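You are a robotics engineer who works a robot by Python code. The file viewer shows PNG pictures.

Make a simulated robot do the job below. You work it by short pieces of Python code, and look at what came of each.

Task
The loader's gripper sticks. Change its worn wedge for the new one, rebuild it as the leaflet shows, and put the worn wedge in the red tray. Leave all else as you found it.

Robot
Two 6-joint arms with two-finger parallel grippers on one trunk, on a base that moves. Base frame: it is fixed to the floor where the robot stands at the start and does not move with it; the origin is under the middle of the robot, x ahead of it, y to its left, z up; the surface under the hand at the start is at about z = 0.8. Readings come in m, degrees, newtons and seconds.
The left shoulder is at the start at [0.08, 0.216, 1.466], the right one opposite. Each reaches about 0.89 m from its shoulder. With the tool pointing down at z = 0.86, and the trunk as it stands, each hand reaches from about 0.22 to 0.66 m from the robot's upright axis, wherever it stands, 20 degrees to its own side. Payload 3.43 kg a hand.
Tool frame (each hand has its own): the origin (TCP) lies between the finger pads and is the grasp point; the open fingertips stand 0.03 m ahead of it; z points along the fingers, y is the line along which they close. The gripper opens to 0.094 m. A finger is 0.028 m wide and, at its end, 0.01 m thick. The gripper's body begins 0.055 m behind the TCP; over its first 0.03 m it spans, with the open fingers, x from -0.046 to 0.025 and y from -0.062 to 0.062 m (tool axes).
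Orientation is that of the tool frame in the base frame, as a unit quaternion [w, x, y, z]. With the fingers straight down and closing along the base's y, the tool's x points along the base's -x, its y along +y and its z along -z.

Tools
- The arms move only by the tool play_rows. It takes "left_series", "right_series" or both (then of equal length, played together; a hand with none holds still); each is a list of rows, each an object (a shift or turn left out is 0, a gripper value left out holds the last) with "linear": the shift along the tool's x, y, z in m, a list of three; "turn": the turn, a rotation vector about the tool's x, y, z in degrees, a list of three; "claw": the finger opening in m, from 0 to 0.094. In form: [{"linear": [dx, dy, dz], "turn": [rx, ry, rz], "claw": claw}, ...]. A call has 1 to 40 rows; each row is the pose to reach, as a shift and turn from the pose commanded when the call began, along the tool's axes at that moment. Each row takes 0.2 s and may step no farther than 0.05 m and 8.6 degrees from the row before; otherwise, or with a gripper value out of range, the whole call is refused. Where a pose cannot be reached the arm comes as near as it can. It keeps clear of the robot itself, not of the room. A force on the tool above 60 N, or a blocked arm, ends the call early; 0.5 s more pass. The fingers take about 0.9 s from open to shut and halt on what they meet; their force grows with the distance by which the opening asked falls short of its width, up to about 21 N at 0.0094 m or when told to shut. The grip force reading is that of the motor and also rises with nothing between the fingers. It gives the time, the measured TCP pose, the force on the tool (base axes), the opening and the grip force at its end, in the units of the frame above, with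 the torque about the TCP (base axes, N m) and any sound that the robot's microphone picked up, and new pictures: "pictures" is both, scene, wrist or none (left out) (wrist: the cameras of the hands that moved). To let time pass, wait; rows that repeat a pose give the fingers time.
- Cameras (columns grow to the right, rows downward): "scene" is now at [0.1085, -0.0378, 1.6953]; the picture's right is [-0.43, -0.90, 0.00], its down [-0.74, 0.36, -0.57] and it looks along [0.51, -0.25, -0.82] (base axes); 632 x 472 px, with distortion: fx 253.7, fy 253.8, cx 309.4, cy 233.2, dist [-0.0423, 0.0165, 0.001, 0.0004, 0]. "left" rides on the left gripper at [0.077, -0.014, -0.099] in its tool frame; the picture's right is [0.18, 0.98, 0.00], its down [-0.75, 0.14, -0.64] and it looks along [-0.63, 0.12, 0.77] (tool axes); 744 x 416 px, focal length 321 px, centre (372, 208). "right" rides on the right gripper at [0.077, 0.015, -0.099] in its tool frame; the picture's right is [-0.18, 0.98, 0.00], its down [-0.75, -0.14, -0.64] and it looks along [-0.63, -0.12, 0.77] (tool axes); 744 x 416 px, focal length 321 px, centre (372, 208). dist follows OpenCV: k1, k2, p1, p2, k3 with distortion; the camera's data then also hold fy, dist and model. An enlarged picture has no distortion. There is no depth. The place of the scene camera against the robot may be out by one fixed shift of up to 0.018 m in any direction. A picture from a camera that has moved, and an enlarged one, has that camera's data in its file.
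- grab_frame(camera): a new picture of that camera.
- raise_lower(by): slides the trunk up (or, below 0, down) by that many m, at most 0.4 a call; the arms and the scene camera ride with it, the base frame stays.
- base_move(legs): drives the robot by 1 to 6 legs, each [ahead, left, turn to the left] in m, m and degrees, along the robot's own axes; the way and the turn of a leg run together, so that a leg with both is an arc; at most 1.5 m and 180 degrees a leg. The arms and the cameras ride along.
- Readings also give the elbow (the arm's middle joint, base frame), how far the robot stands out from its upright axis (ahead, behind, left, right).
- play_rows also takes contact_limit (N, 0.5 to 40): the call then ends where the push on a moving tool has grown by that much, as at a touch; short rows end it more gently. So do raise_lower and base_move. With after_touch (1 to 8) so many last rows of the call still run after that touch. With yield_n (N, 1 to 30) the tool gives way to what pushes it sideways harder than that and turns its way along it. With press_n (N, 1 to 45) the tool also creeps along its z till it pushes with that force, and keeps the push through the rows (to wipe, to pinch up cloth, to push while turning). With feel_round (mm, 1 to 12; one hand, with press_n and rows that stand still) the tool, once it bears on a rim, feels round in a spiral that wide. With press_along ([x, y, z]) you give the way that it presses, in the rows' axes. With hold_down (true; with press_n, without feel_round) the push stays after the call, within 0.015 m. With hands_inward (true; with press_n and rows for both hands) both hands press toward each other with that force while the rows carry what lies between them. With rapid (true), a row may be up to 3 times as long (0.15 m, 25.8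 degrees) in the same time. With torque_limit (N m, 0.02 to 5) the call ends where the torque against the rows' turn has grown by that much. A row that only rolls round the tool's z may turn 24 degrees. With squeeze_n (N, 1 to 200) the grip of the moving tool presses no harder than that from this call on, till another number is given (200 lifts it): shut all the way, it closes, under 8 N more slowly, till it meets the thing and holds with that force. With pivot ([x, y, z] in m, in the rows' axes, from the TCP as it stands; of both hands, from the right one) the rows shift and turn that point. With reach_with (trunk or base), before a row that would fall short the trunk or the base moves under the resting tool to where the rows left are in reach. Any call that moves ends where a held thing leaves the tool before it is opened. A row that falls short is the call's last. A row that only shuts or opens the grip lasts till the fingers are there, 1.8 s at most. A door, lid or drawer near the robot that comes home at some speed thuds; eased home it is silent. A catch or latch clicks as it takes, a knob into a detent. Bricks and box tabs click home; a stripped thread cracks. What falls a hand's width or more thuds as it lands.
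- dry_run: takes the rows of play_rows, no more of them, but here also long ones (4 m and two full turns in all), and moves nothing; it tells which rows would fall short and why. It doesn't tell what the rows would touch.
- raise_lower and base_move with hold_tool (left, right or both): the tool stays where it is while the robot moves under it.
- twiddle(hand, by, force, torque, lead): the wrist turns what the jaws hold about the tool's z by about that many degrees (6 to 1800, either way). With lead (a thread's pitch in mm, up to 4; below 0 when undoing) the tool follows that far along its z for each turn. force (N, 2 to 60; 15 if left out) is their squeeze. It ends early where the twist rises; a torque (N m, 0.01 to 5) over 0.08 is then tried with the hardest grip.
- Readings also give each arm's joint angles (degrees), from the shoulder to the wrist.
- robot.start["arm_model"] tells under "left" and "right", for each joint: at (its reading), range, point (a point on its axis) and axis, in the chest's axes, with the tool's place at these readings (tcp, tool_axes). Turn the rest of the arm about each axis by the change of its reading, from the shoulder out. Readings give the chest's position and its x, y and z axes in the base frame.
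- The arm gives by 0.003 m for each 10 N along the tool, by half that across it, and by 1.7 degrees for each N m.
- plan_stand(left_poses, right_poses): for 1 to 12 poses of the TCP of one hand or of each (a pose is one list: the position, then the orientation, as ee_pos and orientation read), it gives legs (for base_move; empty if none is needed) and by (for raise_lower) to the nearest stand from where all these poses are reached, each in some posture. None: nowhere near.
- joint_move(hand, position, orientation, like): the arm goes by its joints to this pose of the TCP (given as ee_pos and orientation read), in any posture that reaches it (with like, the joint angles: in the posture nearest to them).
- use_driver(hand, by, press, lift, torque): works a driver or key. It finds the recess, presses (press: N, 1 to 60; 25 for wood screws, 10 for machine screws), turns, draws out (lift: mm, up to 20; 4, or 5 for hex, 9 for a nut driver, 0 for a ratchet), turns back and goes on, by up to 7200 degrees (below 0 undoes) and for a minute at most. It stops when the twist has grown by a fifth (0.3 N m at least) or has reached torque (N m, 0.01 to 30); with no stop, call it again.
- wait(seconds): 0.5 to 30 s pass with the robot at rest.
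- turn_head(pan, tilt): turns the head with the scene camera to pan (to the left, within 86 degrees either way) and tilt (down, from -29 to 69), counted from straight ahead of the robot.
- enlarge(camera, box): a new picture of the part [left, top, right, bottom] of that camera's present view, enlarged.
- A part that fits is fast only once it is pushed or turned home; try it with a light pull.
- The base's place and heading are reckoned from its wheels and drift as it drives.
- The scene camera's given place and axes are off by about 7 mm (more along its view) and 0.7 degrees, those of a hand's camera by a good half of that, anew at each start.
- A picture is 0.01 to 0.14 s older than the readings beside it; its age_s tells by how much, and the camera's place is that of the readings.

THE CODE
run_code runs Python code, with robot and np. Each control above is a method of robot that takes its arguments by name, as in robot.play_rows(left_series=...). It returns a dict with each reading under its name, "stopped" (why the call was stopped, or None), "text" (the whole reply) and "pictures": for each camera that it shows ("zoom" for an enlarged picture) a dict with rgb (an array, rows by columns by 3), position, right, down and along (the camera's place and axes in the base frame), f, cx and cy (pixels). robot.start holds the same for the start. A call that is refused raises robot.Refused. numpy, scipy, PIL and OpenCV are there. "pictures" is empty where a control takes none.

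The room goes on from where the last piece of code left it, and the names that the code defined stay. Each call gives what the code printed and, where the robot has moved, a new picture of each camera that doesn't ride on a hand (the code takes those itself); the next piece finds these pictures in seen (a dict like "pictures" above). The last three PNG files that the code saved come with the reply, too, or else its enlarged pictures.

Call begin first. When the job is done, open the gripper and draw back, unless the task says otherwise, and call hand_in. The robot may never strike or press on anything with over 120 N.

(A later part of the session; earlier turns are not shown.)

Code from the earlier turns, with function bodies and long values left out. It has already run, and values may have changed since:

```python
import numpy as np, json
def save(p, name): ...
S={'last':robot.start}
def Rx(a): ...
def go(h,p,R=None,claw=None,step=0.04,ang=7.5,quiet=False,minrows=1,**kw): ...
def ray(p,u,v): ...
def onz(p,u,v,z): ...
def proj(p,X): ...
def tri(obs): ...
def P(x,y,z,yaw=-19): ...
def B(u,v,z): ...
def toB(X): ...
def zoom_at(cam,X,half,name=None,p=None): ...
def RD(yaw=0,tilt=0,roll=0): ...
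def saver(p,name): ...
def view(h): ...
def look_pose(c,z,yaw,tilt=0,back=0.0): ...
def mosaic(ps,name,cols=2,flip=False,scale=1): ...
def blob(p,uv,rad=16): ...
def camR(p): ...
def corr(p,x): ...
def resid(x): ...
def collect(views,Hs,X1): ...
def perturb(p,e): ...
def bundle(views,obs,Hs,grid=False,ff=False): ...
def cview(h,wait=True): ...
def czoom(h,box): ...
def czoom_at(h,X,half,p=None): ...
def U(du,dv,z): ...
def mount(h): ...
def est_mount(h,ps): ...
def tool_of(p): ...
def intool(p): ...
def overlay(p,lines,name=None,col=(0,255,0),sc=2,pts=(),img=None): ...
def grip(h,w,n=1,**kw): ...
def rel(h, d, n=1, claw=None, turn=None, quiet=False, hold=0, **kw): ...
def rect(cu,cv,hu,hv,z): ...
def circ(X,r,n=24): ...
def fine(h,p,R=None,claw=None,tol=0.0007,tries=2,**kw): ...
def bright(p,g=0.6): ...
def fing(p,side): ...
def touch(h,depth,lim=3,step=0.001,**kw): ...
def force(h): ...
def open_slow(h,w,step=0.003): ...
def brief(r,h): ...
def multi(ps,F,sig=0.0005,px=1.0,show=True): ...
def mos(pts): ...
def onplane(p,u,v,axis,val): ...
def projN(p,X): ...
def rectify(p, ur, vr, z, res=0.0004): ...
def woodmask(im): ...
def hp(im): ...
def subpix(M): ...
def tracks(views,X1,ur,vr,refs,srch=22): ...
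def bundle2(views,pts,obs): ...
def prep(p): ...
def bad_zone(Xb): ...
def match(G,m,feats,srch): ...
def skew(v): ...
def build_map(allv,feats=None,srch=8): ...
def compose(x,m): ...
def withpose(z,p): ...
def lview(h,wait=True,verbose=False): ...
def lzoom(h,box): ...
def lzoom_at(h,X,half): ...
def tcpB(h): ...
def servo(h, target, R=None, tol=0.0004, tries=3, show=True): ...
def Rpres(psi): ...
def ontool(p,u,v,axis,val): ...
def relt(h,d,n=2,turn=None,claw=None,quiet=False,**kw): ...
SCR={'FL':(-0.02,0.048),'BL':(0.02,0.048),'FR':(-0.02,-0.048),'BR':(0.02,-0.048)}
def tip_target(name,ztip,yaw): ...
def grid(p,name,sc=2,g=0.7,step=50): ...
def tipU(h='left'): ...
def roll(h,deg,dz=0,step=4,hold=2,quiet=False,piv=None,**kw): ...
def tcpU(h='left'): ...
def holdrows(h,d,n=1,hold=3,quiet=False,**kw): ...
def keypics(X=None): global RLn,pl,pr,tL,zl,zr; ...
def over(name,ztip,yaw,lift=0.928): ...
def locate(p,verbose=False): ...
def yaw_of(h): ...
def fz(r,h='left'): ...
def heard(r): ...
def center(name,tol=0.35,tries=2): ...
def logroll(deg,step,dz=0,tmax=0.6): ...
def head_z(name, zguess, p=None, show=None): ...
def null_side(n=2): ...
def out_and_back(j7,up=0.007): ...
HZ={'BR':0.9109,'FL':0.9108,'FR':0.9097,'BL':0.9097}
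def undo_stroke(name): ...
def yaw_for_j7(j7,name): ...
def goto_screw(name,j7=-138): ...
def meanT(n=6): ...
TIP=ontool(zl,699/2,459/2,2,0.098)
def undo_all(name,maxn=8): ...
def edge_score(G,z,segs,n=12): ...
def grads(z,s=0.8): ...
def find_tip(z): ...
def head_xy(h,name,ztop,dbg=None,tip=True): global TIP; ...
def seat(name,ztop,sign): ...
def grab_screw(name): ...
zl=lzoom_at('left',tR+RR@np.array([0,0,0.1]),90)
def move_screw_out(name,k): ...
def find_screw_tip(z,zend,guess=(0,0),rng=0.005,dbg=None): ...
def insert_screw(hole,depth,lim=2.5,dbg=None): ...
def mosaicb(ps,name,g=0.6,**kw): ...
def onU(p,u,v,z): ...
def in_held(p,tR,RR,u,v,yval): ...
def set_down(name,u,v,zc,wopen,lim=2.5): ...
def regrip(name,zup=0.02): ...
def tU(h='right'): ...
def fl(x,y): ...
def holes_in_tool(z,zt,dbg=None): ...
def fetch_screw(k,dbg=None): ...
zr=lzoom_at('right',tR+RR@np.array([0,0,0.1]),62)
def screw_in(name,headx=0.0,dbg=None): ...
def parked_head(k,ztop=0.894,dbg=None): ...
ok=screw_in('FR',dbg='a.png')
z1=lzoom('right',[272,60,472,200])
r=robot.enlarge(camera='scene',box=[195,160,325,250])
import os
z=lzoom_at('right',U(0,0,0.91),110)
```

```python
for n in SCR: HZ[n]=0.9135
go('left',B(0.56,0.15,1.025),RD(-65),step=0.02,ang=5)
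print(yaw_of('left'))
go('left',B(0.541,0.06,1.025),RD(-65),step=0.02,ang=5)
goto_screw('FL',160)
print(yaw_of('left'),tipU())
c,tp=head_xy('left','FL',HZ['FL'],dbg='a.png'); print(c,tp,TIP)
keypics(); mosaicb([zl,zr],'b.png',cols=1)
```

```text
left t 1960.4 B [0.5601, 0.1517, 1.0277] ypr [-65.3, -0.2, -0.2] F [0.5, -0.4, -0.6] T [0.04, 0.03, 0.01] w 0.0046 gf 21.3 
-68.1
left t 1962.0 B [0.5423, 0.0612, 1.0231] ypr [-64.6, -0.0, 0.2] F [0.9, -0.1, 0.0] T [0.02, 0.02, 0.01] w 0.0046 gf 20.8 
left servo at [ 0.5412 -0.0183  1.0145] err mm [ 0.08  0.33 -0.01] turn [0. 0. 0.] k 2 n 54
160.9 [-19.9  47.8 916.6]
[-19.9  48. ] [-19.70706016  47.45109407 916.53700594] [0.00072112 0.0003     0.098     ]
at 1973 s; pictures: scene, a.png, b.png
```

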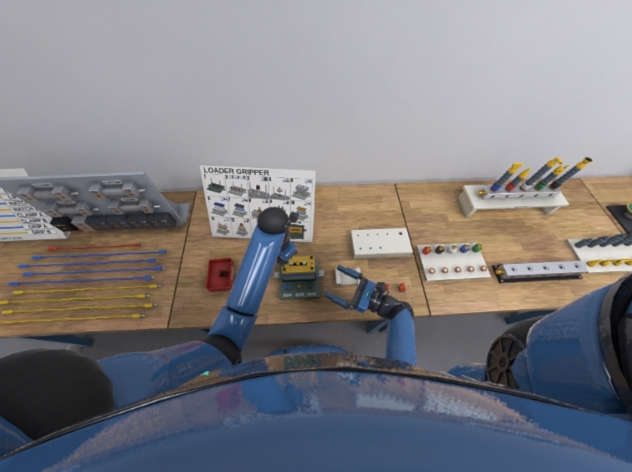

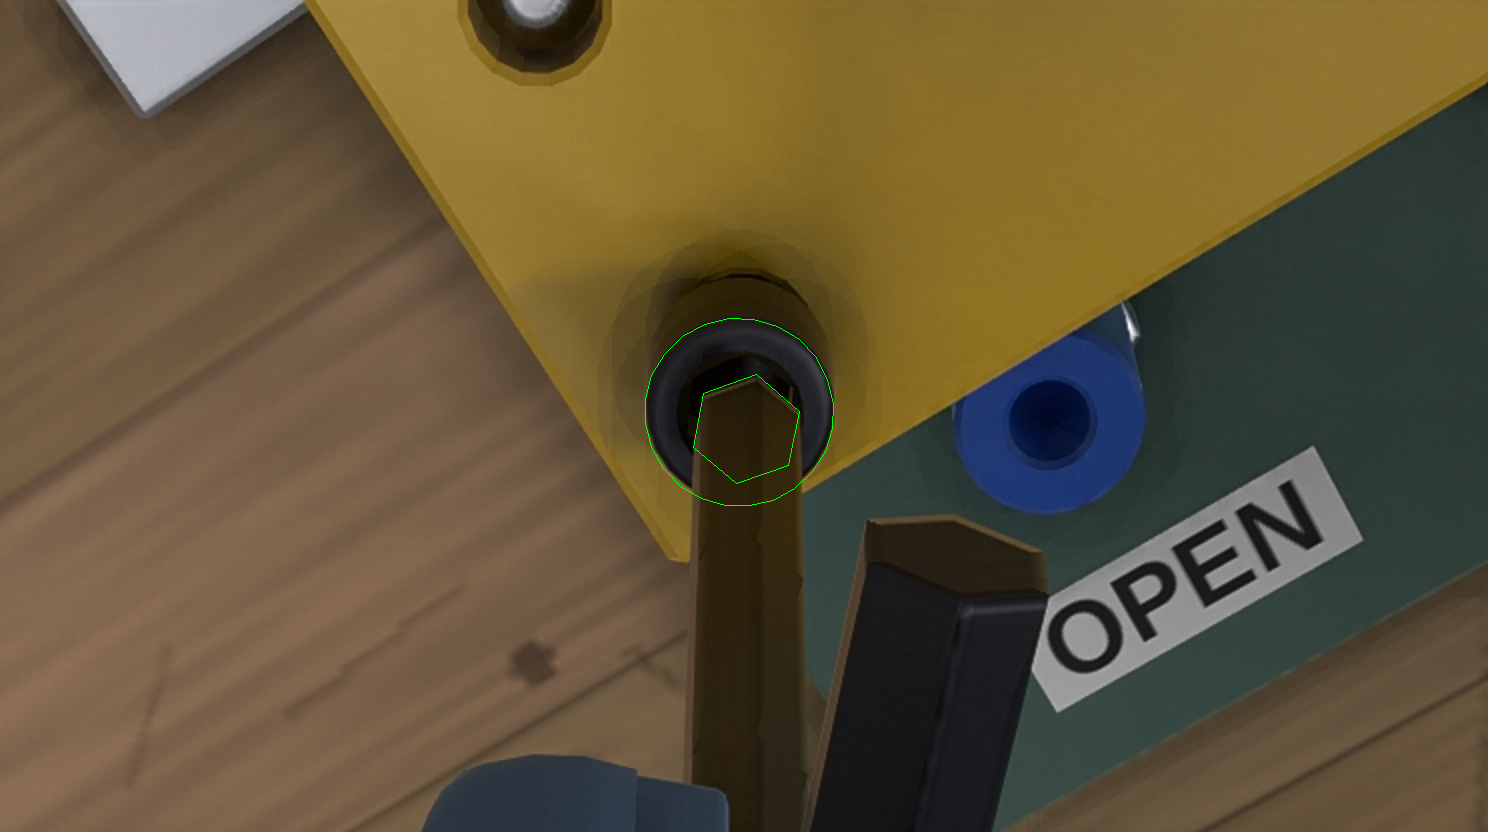

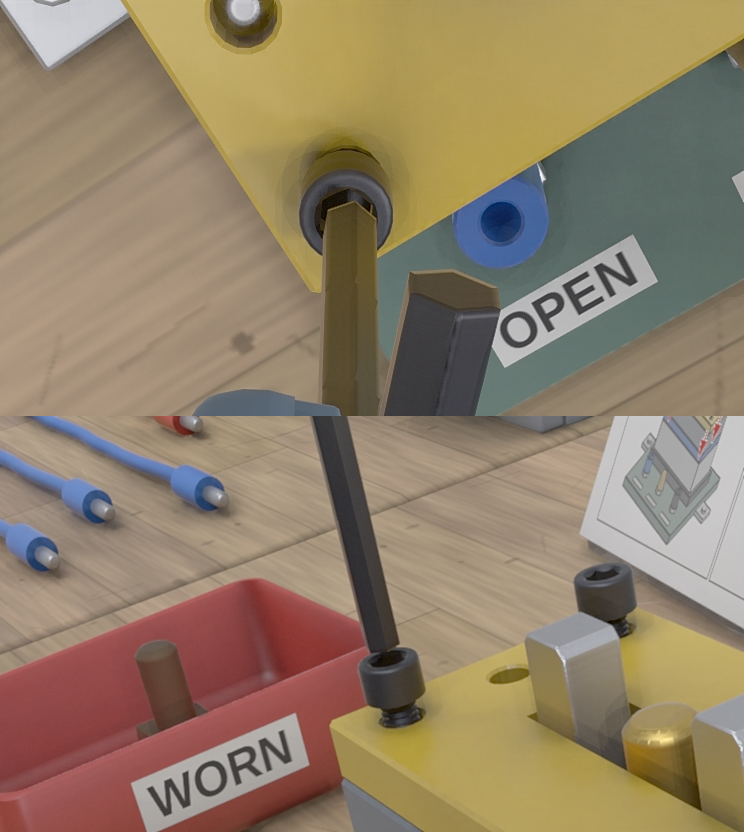

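```python
TT={n:0 for n in SCR}
def tight_stroke(name,jend=-146,tl=0.15,back=True):
    if not seat(name,HZ[name],+1): return False
    r=holdrows('left',[0,0,0],hold=3,quiet=True)
    if fz(r)[2]<1.5: r=holdrows('left',[0,0,0.0005],hold=3,quiet=True)
    F0=fz(r)
    j0=yaw_of('left'); d=j0-jend
    r=roll('left',d,dz=0.001*d/360,step=12,hold=2,quiet=True,torque_limit=tl)
    TT[name]+=j0-yaw_of('left')-6
    print('turned',round(j0-yaw_of('left')),'F',np.round(F0,1),np.round(fz(r),1),'T',round(meanT(3),3),r['stopped'] or '',heard(r),'tip',tipU(),end=' | ')
    if r['stopped'] or not back: return r['stopped'] or True
    out_and_back(min(168,yaw_of('left')+306))
    hz=head_z(name,HZ[name]-0.0008); print('head',[float(x) for x in hz],'total',round(TT[name]))
    HZ[name]=hz[0]/1000+0.0003
    return True
print(tight_stroke('FL'))
keypics(); mosaicb([zl,zr],'b.png',cols=1)
```

```text
seated depth 1.8 rocks 0 j7 160.9 at [-19.5  47.9] | turned 307 F [-0.2  0.1 -0.1] [-0.5 -0.4  1. ] T 0.013  [] tip [-19.2  48.2 910. ] | head [912.9, -0.6, 0.8] total 301
True
at 1999 s; pictures: scene, b.png
```

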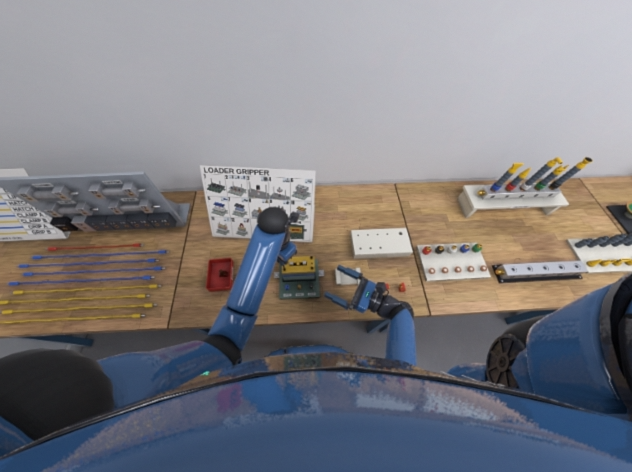

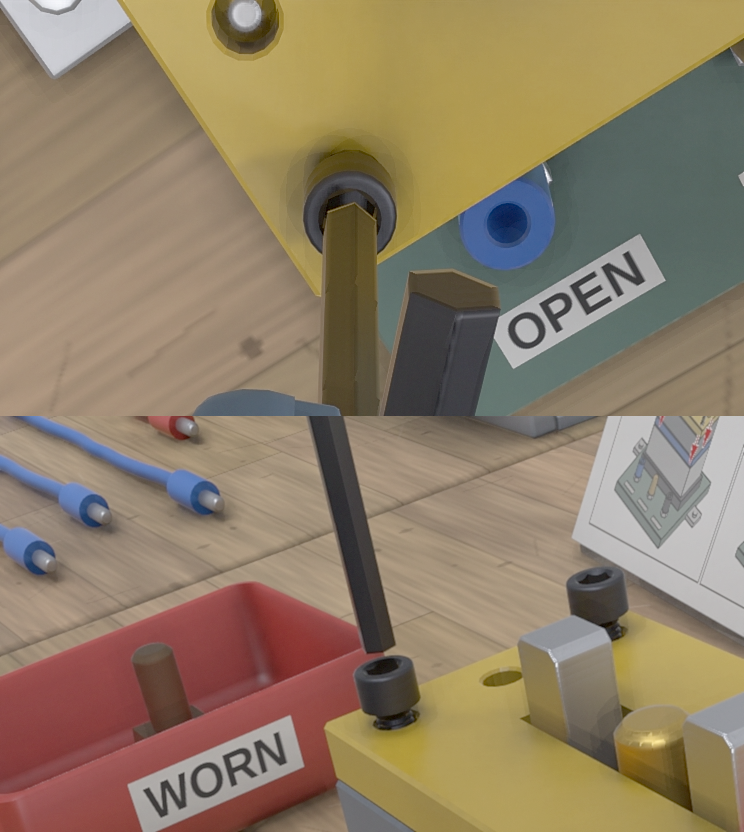

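```python
print(tight_stroke('FL'))
for n in SCR: print(n,[float(x) for x in head_z(n,0.9125)])
keypics(); mosaicb([zl,zr],'b.png',cols=1)
```

```text
seated depth 1.8 rocks 1 j7 154.1 at [-20.  48.] | turned 300 F [ 0.3  0.  -0.1] [ 0.6 -0.1  1.1] T 0.023  [] tip [-19.4  48.6 910.1] | head [912.0, -0.6, 0.81] total 595
True
FL [912.0, -0.6, 0.83]
BL [914.0, -0.9, 0.87]
FR [913.6, -0.3, 0.85]
BR [913.6, -0.6, 0.84]
at 2021 s; pictures: scene, b.png
```

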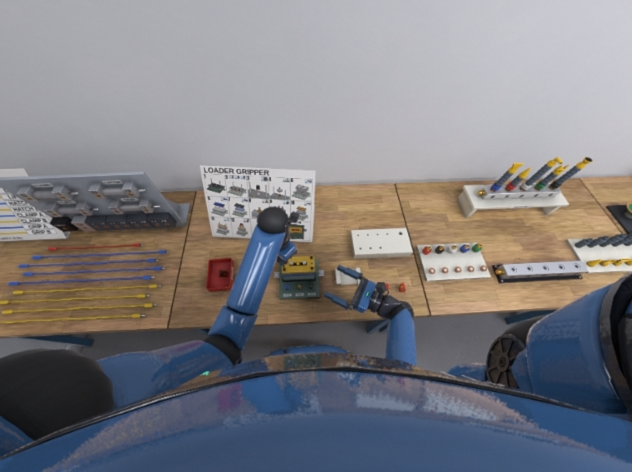

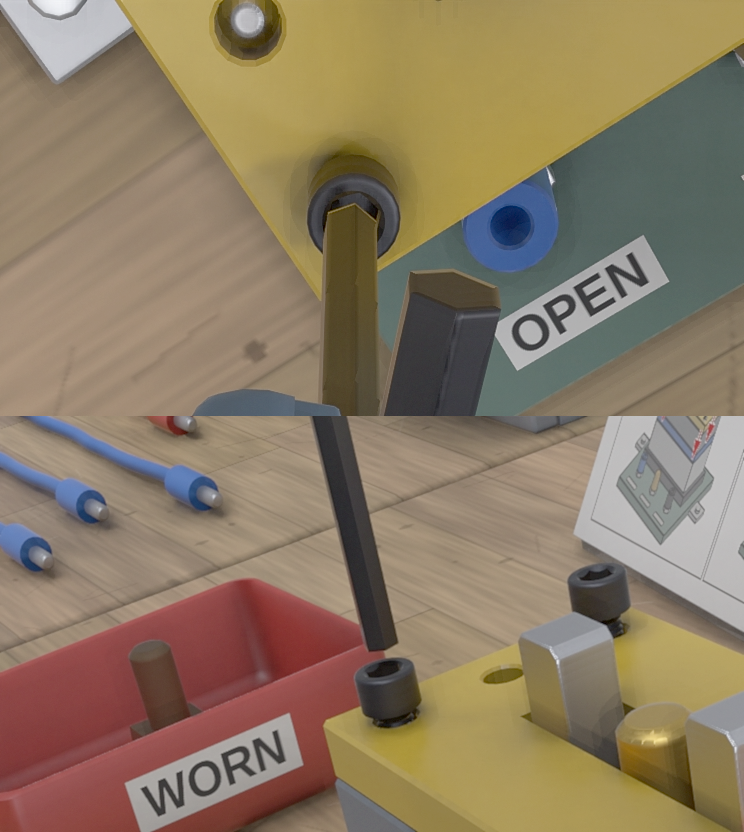

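```python
HZ['FL']=0.9120
def tight_stroke(name,jend=-146,tl=0.15,back=True):
    if not seat(name,HZ[name],+1): return False
    r=holdrows('left',[0,0,0],hold=3,quiet=True)
    if fz(r)[2]<1.2: r=holdrows('left',[0,0,0.0006],hold=3,quiet=True)
    F0=fz(r)
    j0=yaw_of('left'); d=j0-jend
    r=roll('left',d,dz=0.001*d/360,step=12,hold=2,quiet=True,torque_limit=tl)
    TT[name]+=j0-yaw_of('left')-6
    print('turned',round(j0-yaw_of('left')),'F',np.round(F0,1),np.round(fz(r),1),'T',round(meanT(3),3),r['stopped'] or '',heard(r),'tip',tipU(),end=' | ')
    if r['stopped'] or not back: return r['stopped'] or True
    out_and_back(min(168,yaw_of('left')+306))
    hz=head_z(name,HZ[name]-0.0008); print('head',[float(x) for x in hz],'total',round(TT[name]))
    HZ[name]=hz[0]/1000
    return True
for i in range(2):
    o=tight_stroke('FL')
    if o is not True: print(o); break
keypics(); mosaicb([zl,zr],'b.png',cols=1)
```

```text
seated depth 2.9 rocks 0 j7 160.0 at [-19.3  48.2] | turned 306 F [-0.6  0.1  2.8] [0.6 0.1 2.6] T -0.003  [] tip [-19.7  48.5 908. ] | head [911.3, -0.3, 0.8] total 895
 seated depth 1.8 rocks 0 j7 159.9 at [-19.5  47.7] | turned 306 F [-0.1 -0.2 -0.7] [ 0.3 -0.4 -2.7] T 0.017  [] tip [-19.4  48.5 907.7] | head [910.6, -0.6, 0.77] total 1195
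at 2067 s; pictures: scene, b.png
```

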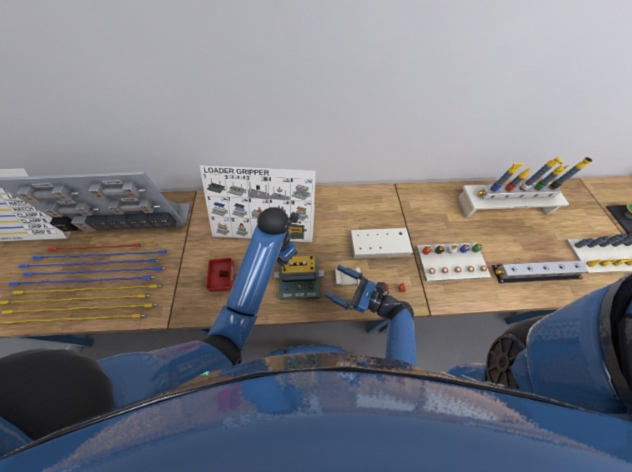

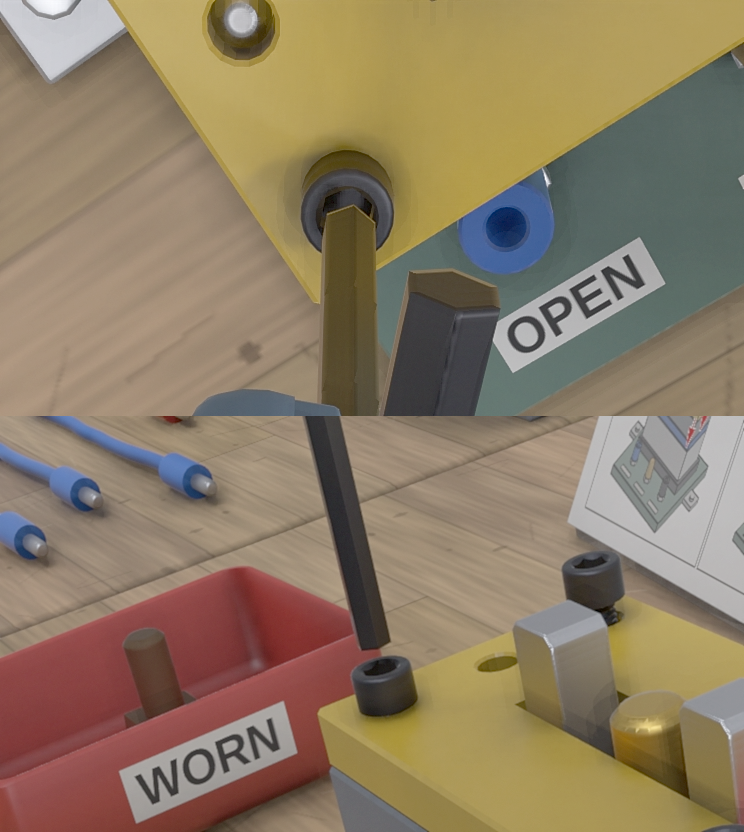

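```python
for n in ('BR','BL','FR'): HZ[n]=0.9137
goto_screw('BR',160)
for i in range(4):
    o=tight_stroke('BR')
    if o is not True: print(o); break
keypics(); mosaicb([zl,zr],'b.png',cols=1)
```

```text
left servo at [ 0.5811 -0.1133  1.015 ] err mm [ 0.02  0.06 -0.3 ] turn [0. 0. 0.] k 1 n 50
(rim [0.6 0. ] -0.4 ) (rim [-0.8  1. ] 0.6 ) (rim [ 0.1 -0.2] -0.1 )  seated depth 1.7 rocks 2 j7 61.2 at [ 20.5 -47.3] | turned 207 F [-1.2 -1.   0.3] [ 0.1 -0.9  1.3] T 0.02  [] tip [ 20.5 -47.5 910.1] | head [913.0, -0.3, 0.81] total 201
 seated depth 2.8 rocks 0 j7 159.8 at [ 20.5 -48.1] | turned 306 F [-0.7  0.5  2.7] [-0.2  0.4  3.5] T 0.01  [] tip [ 20.2 -48.1 909.1] | head [912.1, -0.6, 0.83] total 501
 seated depth 2.9 rocks 0 j7 160.0 at [ 20.8 -48.1] | turned 306 F [0.1 0.2 3.2] [-0.7  0.2  2.8] T -0.003  [] tip [ 20.8 -48.  908.2] | head [911.2, -0.3, 0.79] total 800
 seated depth 1.9 rocks 0 j7 159.6 at [ 20.7 -48.4] | turned 305 F [ 0.2 -0.1 -0.3] [-0.3  0.1  0.8] T 0.0  [] tip [ 20.3 -47.8 907.6] | head [910.7, -0.6, 0.77] total 1100
at 2210 s; pictures: scene, b.png
```

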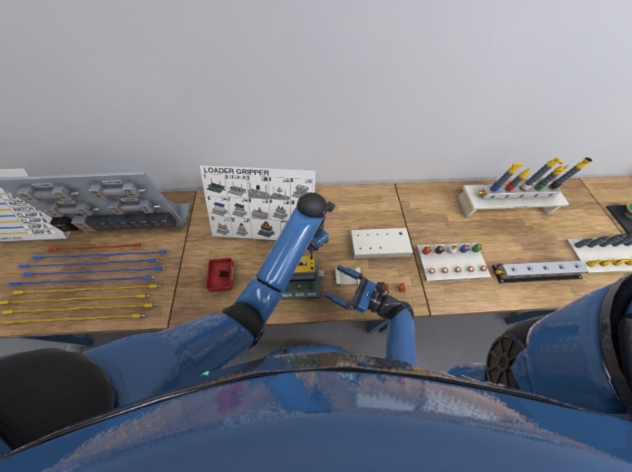

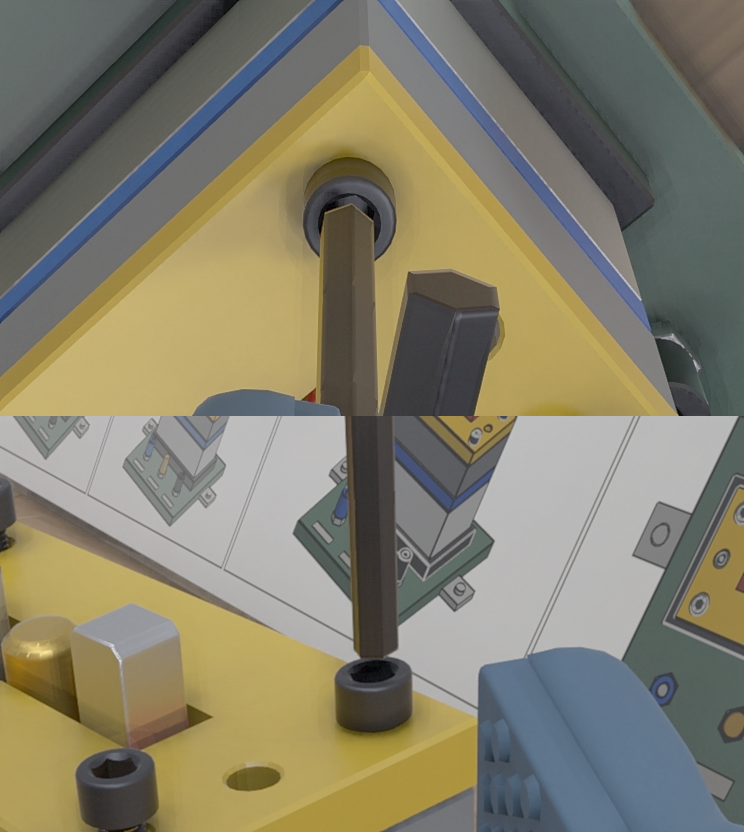

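```python
goto_screw('FR',160)
for i in range(4):
    o=tight_stroke('FR')
    if o is not True: print(o); break
keypics(); mosaicb([zl,zr],'b.png',cols=1)
```

```text
left servo at [ 0.5406 -0.1139  1.0146] err mm [ 0.62 -0.57  0.13] turn [0. 0. 0.] k 4 n 46
(rim [-0.3  0.9] 0.0 ) (rim [-0.4 -0.3] -0.2 ) (rim [-0.3 -0.4] -0.4 )  seated depth 2.0 rocks 1 j7 67.7 at [-19.8 -48.3] | turned 214 F [-0.7 -0.  -0.1] [-0.4 -1.   0.7] T 0.01  [] tip [-17.7 -47.5 910. ] | head [912.9, -0.6, 0.83] total 208
 seated depth 2.2 rocks 0 j7 159.9 at [-19.6 -48.6] | turned 306 F [0.1 0.5 0.1] [-0.8  1.   0.8] T 0.007  [] tip [-20.5 -48.8 909.4] | head [912.0, -0.3, 0.83] total 508
 seated depth 2.5 rocks 0 j7 159.9 at [-19.6 -47.9] | turned 306 F [-0.  -1.1  0.9] [ 1.3 -1.3  0.7] T -0.003  [] tip [-18.9 -47.1 908.3] | head [911.3, -0.3, 0.8] total 807
 seated depth 2.7 rocks 0 j7 159.9 at [-18.9 -48.1] | turned 306 F [-0.2 -0.1  0.7] [ 0.8 -1.1  0.9] T 0.003  [] tip [-19.1 -47.4 907.5] | head [910.8, -0.3, 0.79] total 1107
at 2351 s; pictures: scene, b.png
```

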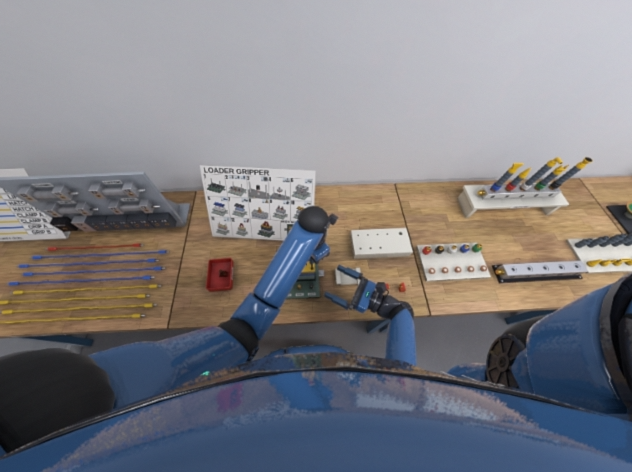

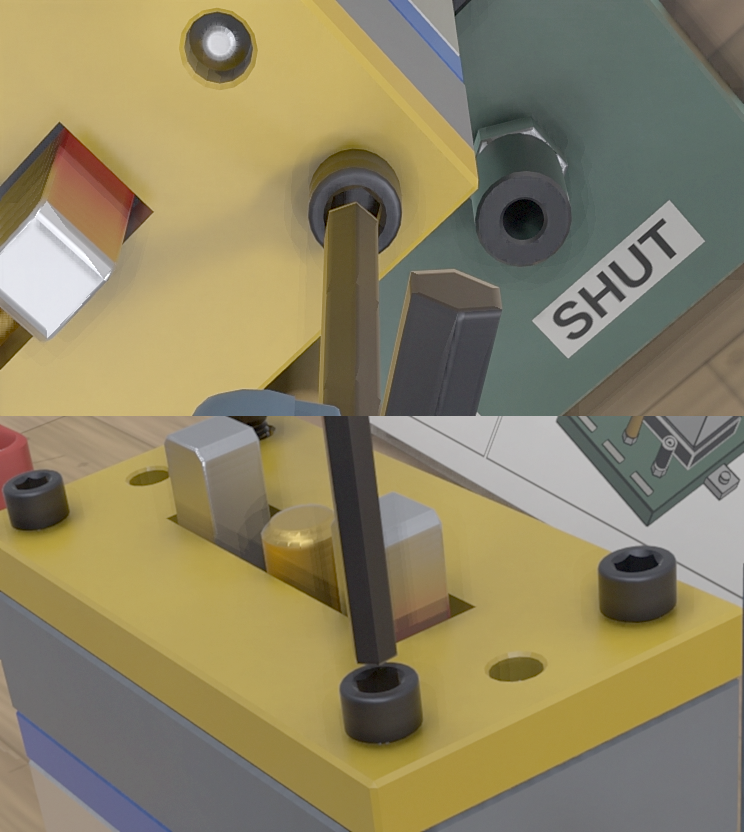

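```python
goto_screw('BL',160)
for i in range(4):
    o=tight_stroke('BL')
    if o is not True: print(o); break
    HZ['BL']=0.9137-TT['BL']/360000
keypics(); mosaicb([zl,zr],'b.png',cols=1)
```

```text
left servo at [ 0.5811 -0.0181  1.0146] err mm [-0.17  0.35  0.07] turn [0. 0. 0.] k 2 n 55
 seated depth 3.0 rocks 0 j7 160.6 at [20.9 47.9] | turned 307 F [-0.6  0.1  0.6] [-0.2  0.3  3.4] T 0.017  [] tip [ 20.9  47.9 909.8] | head [913.9, -0.9, 0.84] total 301
 seated depth 2.4 rocks 0 j7 159.8 at [21.  47.6] | turned 306 F [-0.4  0.3  0.1] [-0.5 -0.6  0.1] T 0.02  [] tip [ 21.   48.6 909. ] | head [912.3, -0.9, 0.7] total 601
 seated depth 2.0 rocks 0 j7 160.0 at [20.1 47.6] | turned 306 F [1.1 0.4 2.2] [0.  0.9 0.7] T 0.017  [] tip [ 19.4  47.4 908.3] | head [911.3, -0.6, 0.75] total 900
 seated depth 3.0 rocks 0 j7 159.9 at [20.6 47.9] | turned 306 F [-0.3  0.   2.8] [ 1.2 -0.4  0.7] T 0.02  [] tip [ 21.3  48.5 907.2] | head [910.6, -0.3, 0.66] total 1200
at 2454 s; pictures: scene, b.png
```

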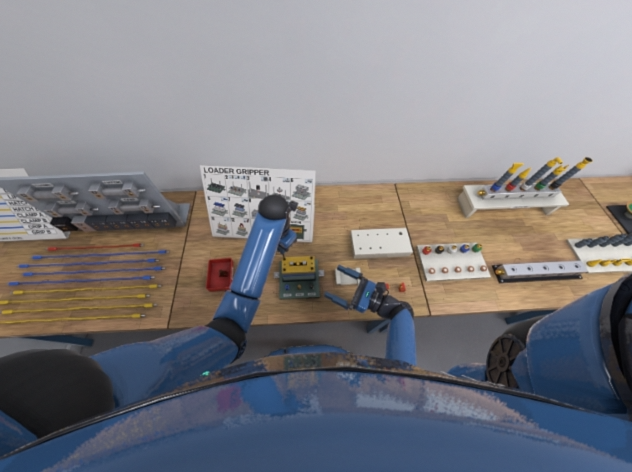

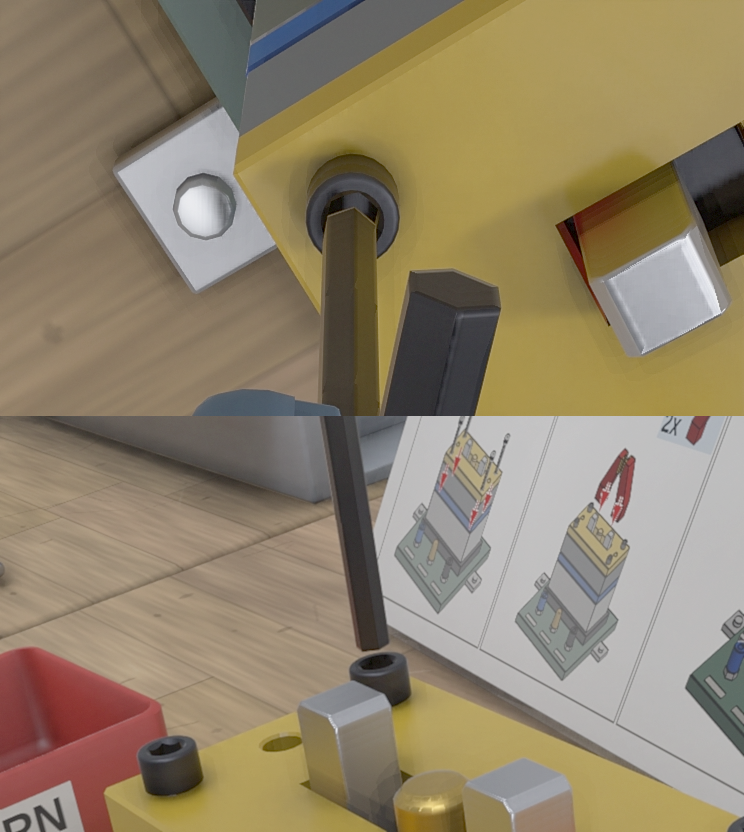

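```python
def creep(name,target=0.11,first=100,jmin=-160,log=None):
    log=[] if log is None else log
    j00=yaw_of('left'); T=0
    if first:
        r=roll('left',first,dz=0.001*first/360,step=10,hold=2,quiet=True,torque_limit=0.12)
        if r['stopped']: print('stop',r['stopped'][:80])
    while True:
        T=meanT(6 if T<0.04 else 10); j=yaw_of('left'); F_=toB(S['last']['left_mean force'])
        log.append((round(TT[name]+j00-j-6),round(T,3))); print(log[-1],end=' ')
        if T>=target: break
        d=18 if T<0.04 else 7
        if j-d<jmin: print('range end'); break
        r=roll('left',d,dz=0.001*d/360,step=5,hold=1,quiet=True,torque_limit=0.2)
        if r['stopped'] or heard(r): print('stop',r['stopped'],heard(r)); break
    TT[name]+=j00-yaw_of('left')-6
    print('F',np.round(F_,1),'j7',yaw_of('left'),'tip',tipU())
    return T
print(HZ)
seat('BL',HZ['BL'],+1)
r=holdrows('left',[0,0,0],hold=3,quiet=True)
if fz(r)[2]<1.2: r=holdrows('left',[0,0,0.0007],hold=3,quiet=True)
print(fz(r), meanT(10))
T=creep('BL',0.09)
keypics(); mosaicb([zl,zr],'b.png',cols=1)
```

```text
{'BR': np.float64(0.9107000000000001), 'FL': np.float64(0.9106000000000001), 'FR': np.float64(0.9107999999999999), 'BL': 0.9103666666666667}
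 seated depth 1.7 rocks 0 j7 160.2 at [19.7 47.7] | [ 0.52198759 -0.00538128 -0.54      ] -0.012
(1294, np.float64(0.01)) (1312, np.float64(0.002)) (1330, np.float64(0.007)) (1348, np.float64(0.023)) (1366, np.float64(-0.003)) (1384, np.float64(0.01)) (1402, np.float64(0.008)) (1420, np.float64(0.033)) (1438, np.float64(0.073)) (1445, np.float64(0.065)) (1452, np.float64(0.083)) (1459, np.float64(0.091)) F [-0.1 -0.6  0.4] j7 -105.0 tip [ 20.9  48.  906.8]
at 2527 s; pictures: scene, b.png
```

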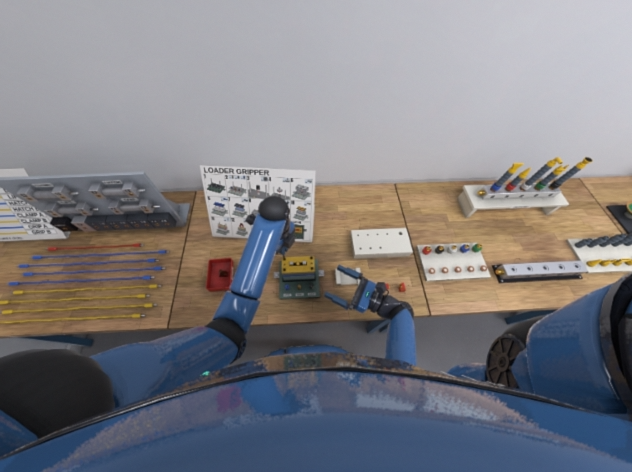

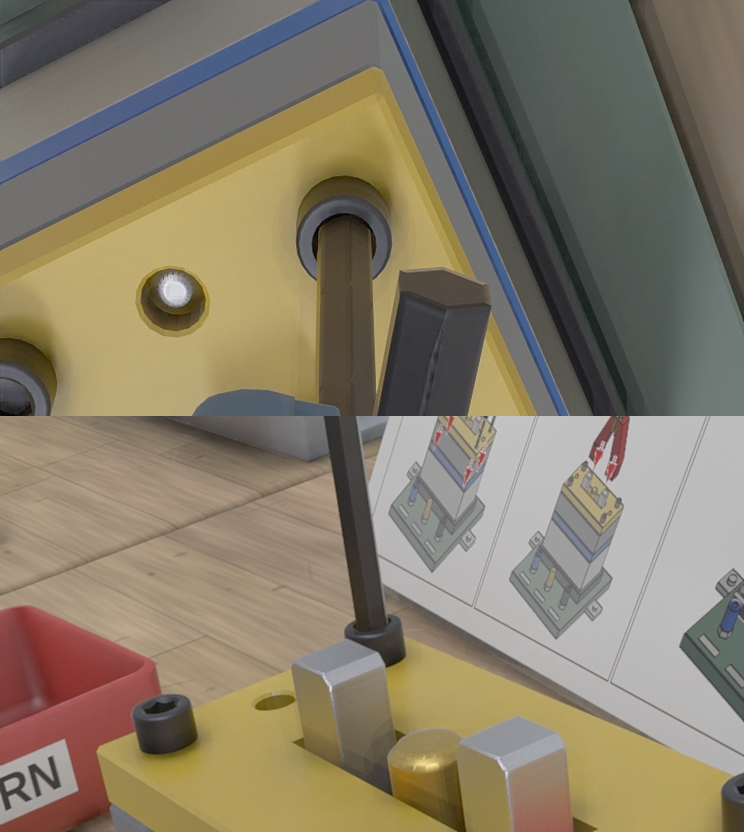

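```python
TT['BL']+=6
T=creep('BL',0.12,first=0)
print(meanT(20))
keypics(); mosaicb([zl,zr],'b.png',cols=1)
```

```text
(1459, np.float64(0.067)) (1466, np.float64(0.107)) (1473, np.float64(0.081)) (1480, np.float64(0.138)) F [ 0.1 -0.3  1.3] j7 -125.7 tip [ 21.1  48.2 906.7]
0.11600000000000002
at 2559 s; pictures: scene, b.png
```

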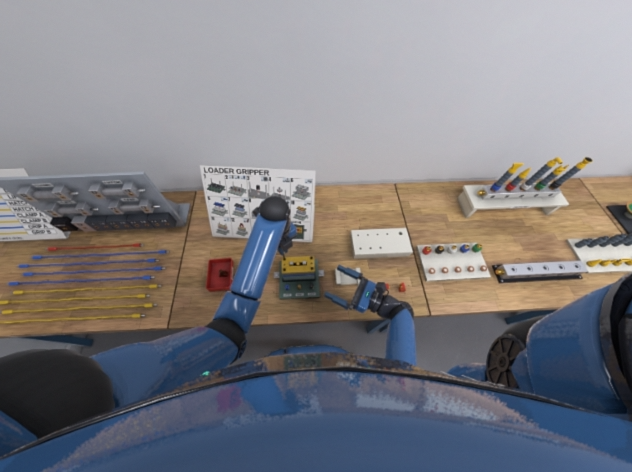

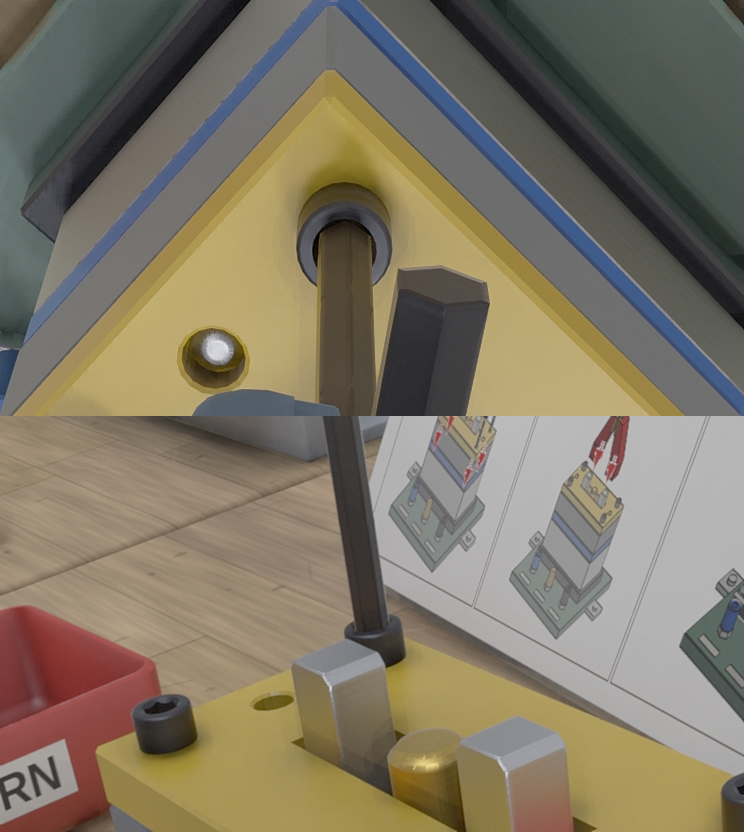

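```python
def unload_out():
    for k in range(3):
        roll('left',-2.5,step=3,hold=1,quiet=True); T=meanT(6)
        if T<0.03: break
    print('unloaded',round(T,3),k,end=' ')
    r=holdrows('left',[0,0,-0.008],n=4,hold=2,quiet=True); print(np.round(fz(r),1),tipU())
    out_and_back(160,0.0001)
def final(name,first):
    goto_screw(name,160)
    if not seat(name,HZ[name],+1): return
    r=holdrows('left',[0,0,0],hold=3,quiet=True)
    if fz(r)[2]<1.2: r=holdrows('left',[0,0,0.0007],hold=3,quiet=True)
    return creep(name,0.09,first=first)
unload_out(); print('BL',head_z('BL',0.9098))
T=final('FR',200)
keypics(); mosaicb([zl,zr],'b.png',cols=1)
```

```text
unloaded 0.018 0 [-0.3 -0.   0.1] [ 20.3  47.1 914. ]
BL (np.float64(910.2), np.float64(-0.6), np.float64(0.48))
left servo at [ 0.5421 -0.1137  1.0117] err mm [-0.93  0.08  0.11] turn [0. 0. 0.] k 4 n 44
 seated depth 3.4 rocks 0 j7 160.4 at [-19.3 -48.4] | (1301, np.float64(-0.002)) (1319, np.float64(0.007)) (1337, np.float64(0.017)) (1355, np.float64(0.038)) (1373, np.float64(0.048)) (1380, np.float64(0.052)) (1387, np.float64(0.081)) (1394, np.float64(0.083)) (1401, np.float64(0.111)) F [-0.5  0.7  0.6] j7 -139.4 tip [-19.7 -48.8 906.9]
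at 2635 s; pictures: scene, b.png
```

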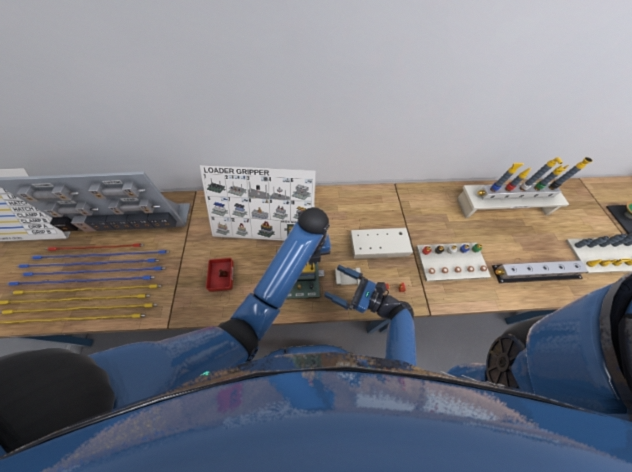

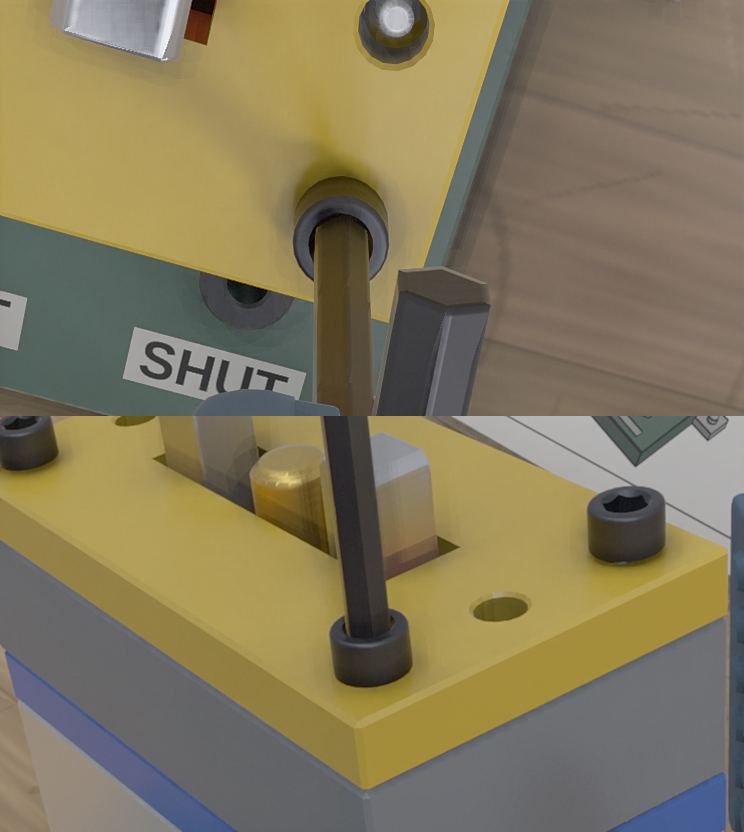

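```python
def topup(target=0.112,maxn=4):
    for k in range(maxn):
        T=meanT(16); print('T',round(T,3),'j7',yaw_of('left'),end=' ')
        if T>=target or yaw_of('left')<-163: return T
        r=roll('left',6,step=4,hold=1,quiet=True,torque_limit=0.2)
        if r['stopped'] or heard(r): print(r['stopped'],heard(r)); return T
    T=meanT(16); print('T',round(T,3)); return T
topup(); unload_out(); print('FR',head_z('FR',0.9098))
HZ['FL']=0.9104
T=final('FL',110)
keypics(); mosaicb([zl,zr],'b.png',cols=1)
```

```text
T 0.071 j7 -139.4 T 0.093 j7 -145.6 T 0.104 j7 -151.7 T 0.121 j7 -157.4 unloaded 0.022 0 [-0.1  0.4 -0.3] [-19.6 -49.1 914.3]
FR (np.float64(910.4), np.float64(-0.6), np.float64(0.77))
left servo at [ 0.5416 -0.0182  1.0116] err mm [ 0.16 -0.57 -0.24] turn [0. 0. 0.] k 4 n 54
 seated depth 3.0 rocks 0 j7 160.8 at [-19.1  48.1] | (1299, np.float64(0.002)) (1317, np.float64(0.013)) (1335, np.float64(0.018)) (1353, np.float64(0.005)) (1371, np.float64(0.003)) (1389, np.float64(0.012)) (1407, np.float64(0.017)) (1425, np.float64(0.055)) (1432, np.float64(0.042)) (1439, np.float64(0.059)) (1446, np.float64(0.081)) (1453, np.float64(0.091)) F [ 0.1 -0.   3.4] j7 -102.9 tip [-19.3  48.1 906.7]
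at 2760 s; pictures: scene, b.png
```

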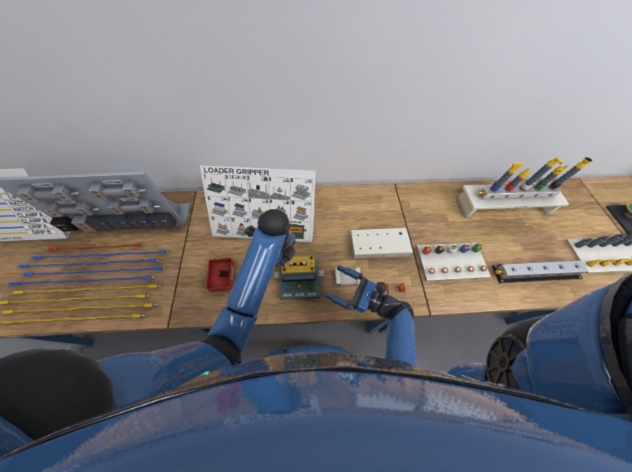

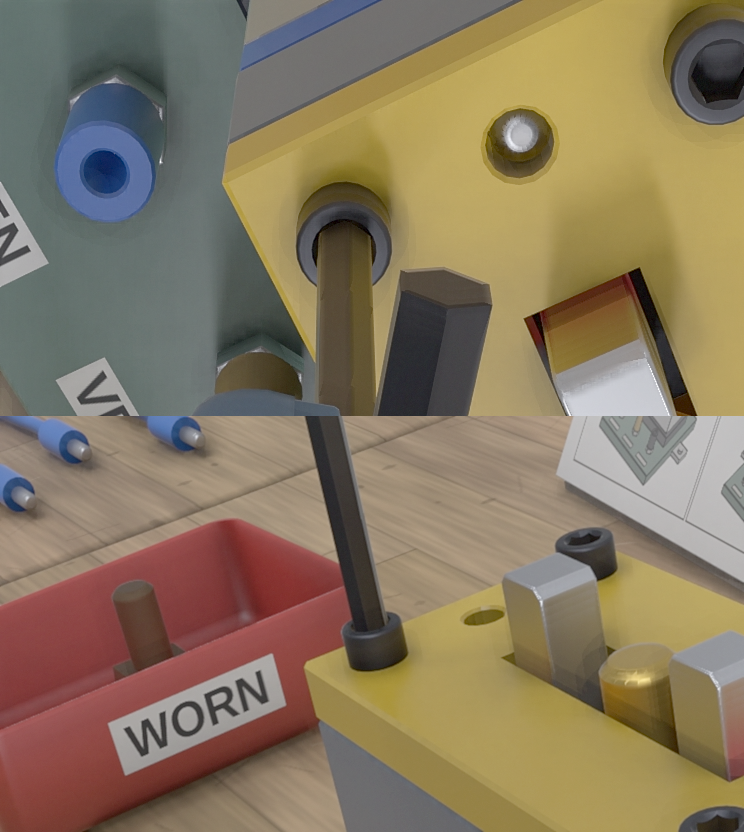

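```python
topup(); unload_out(); print('FL',head_z('FL',0.9098))
HZ['BR']=0.9106
T=final('BR',200)
keypics(); mosaicb([zl,zr],'b.png',cols=1)
```

```text
T 0.041 j7 -102.9 T 0.091 j7 -109.0 T 0.094 j7 -114.9 T 0.098 j7 -121.1 T 0.104
unloaded 0.02 0 [-0.1  0.3 -0.5] [-18.9  48.  913.6]
FL (np.float64(910.0), np.float64(-0.6), np.float64(0.73))
left servo at [ 0.5815 -0.1138  1.012 ] err mm [-0.03 -0.3  -0.4 ] turn [0. 0. 0.] k 3 n 54
 seated depth 1.8 rocks 0 j7 160.9 at [ 20.8 -47.7] | (1294, np.float64(0.008)) (1312, np.float64(0.005)) (1330, np.float64(-0.002)) (1348, np.float64(0.017)) (1366, np.float64(0.012)) (1384, np.float64(0.063)) (1390, np.float64(0.064)) (1398, np.float64(0.08)) (1405, np.float64(0.076)) (1412, np.float64(0.096)) F [-0.9  0.5  0.6] j7 -157.2 tip [ 20.4 -48.8 906.7]
at 2884 s; pictures: scene, b.png
```

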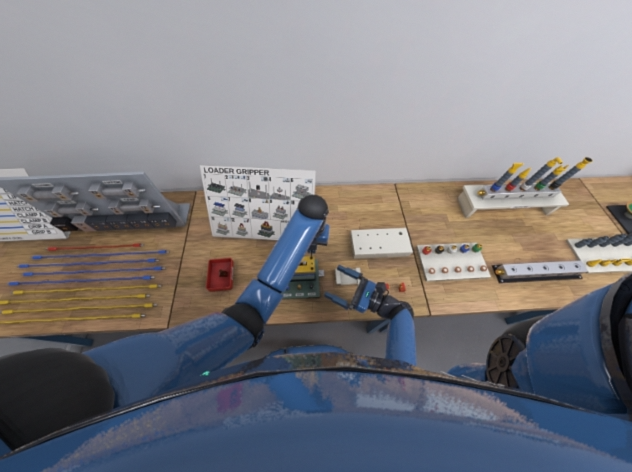

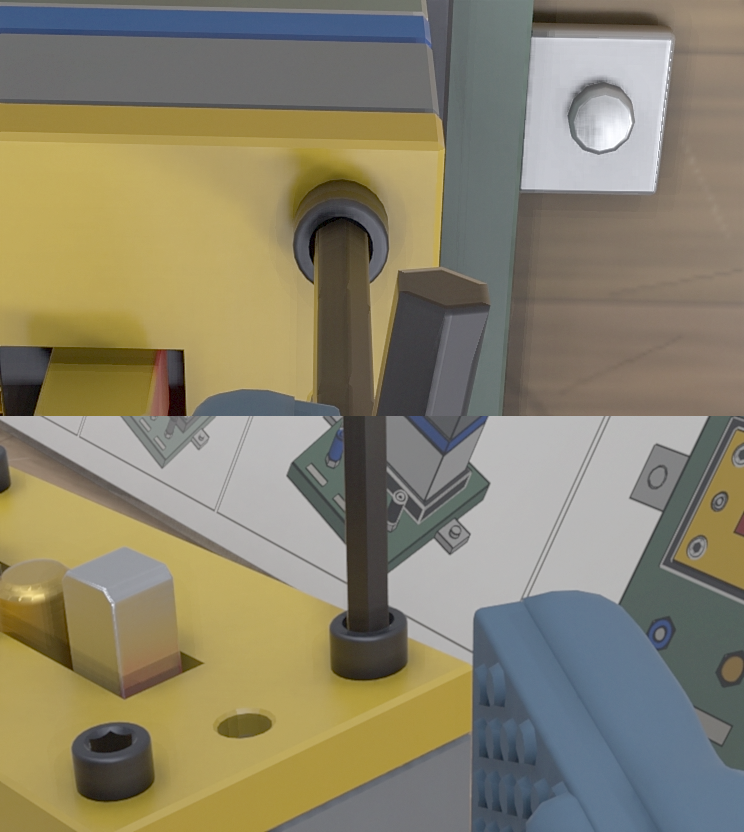

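```python
j_end=yaw_of('left')
roll('left',-3,step=3,hold=1,quiet=True); print(meanT(6))
holdrows('left',[0,0,-0.008],n=4,hold=2,quiet=True)
out_and_back(j_end+120+8,0.0001)
for n in SCR: HZ[n]=0.9098
seat('BR',HZ['BR'],+1)
r=holdrows('left',[0,0,0.0005],hold=3,quiet=True); print(fz(r),tipU())
T=topup(0.112,5); print('equiv j7 past',round(j_end+120-yaw_of('left'),1))
keypics(); mosaicb([zl,zr],'b.png',cols=1)
```

```text
0.018333333333333333
 seated depth 2.9 rocks 0 j7 -29.3 at [ 20.  -47.7] | [-0.55657219  0.31149222  2.59      ] [ 20.  -47.7 906.9]
T -0.006 j7 -29.3 T 0.012 j7 -35.2 T 0.113 j7 -41.1 equiv j7 past 3.9
at 2929 s; pictures: scene, b.png
```

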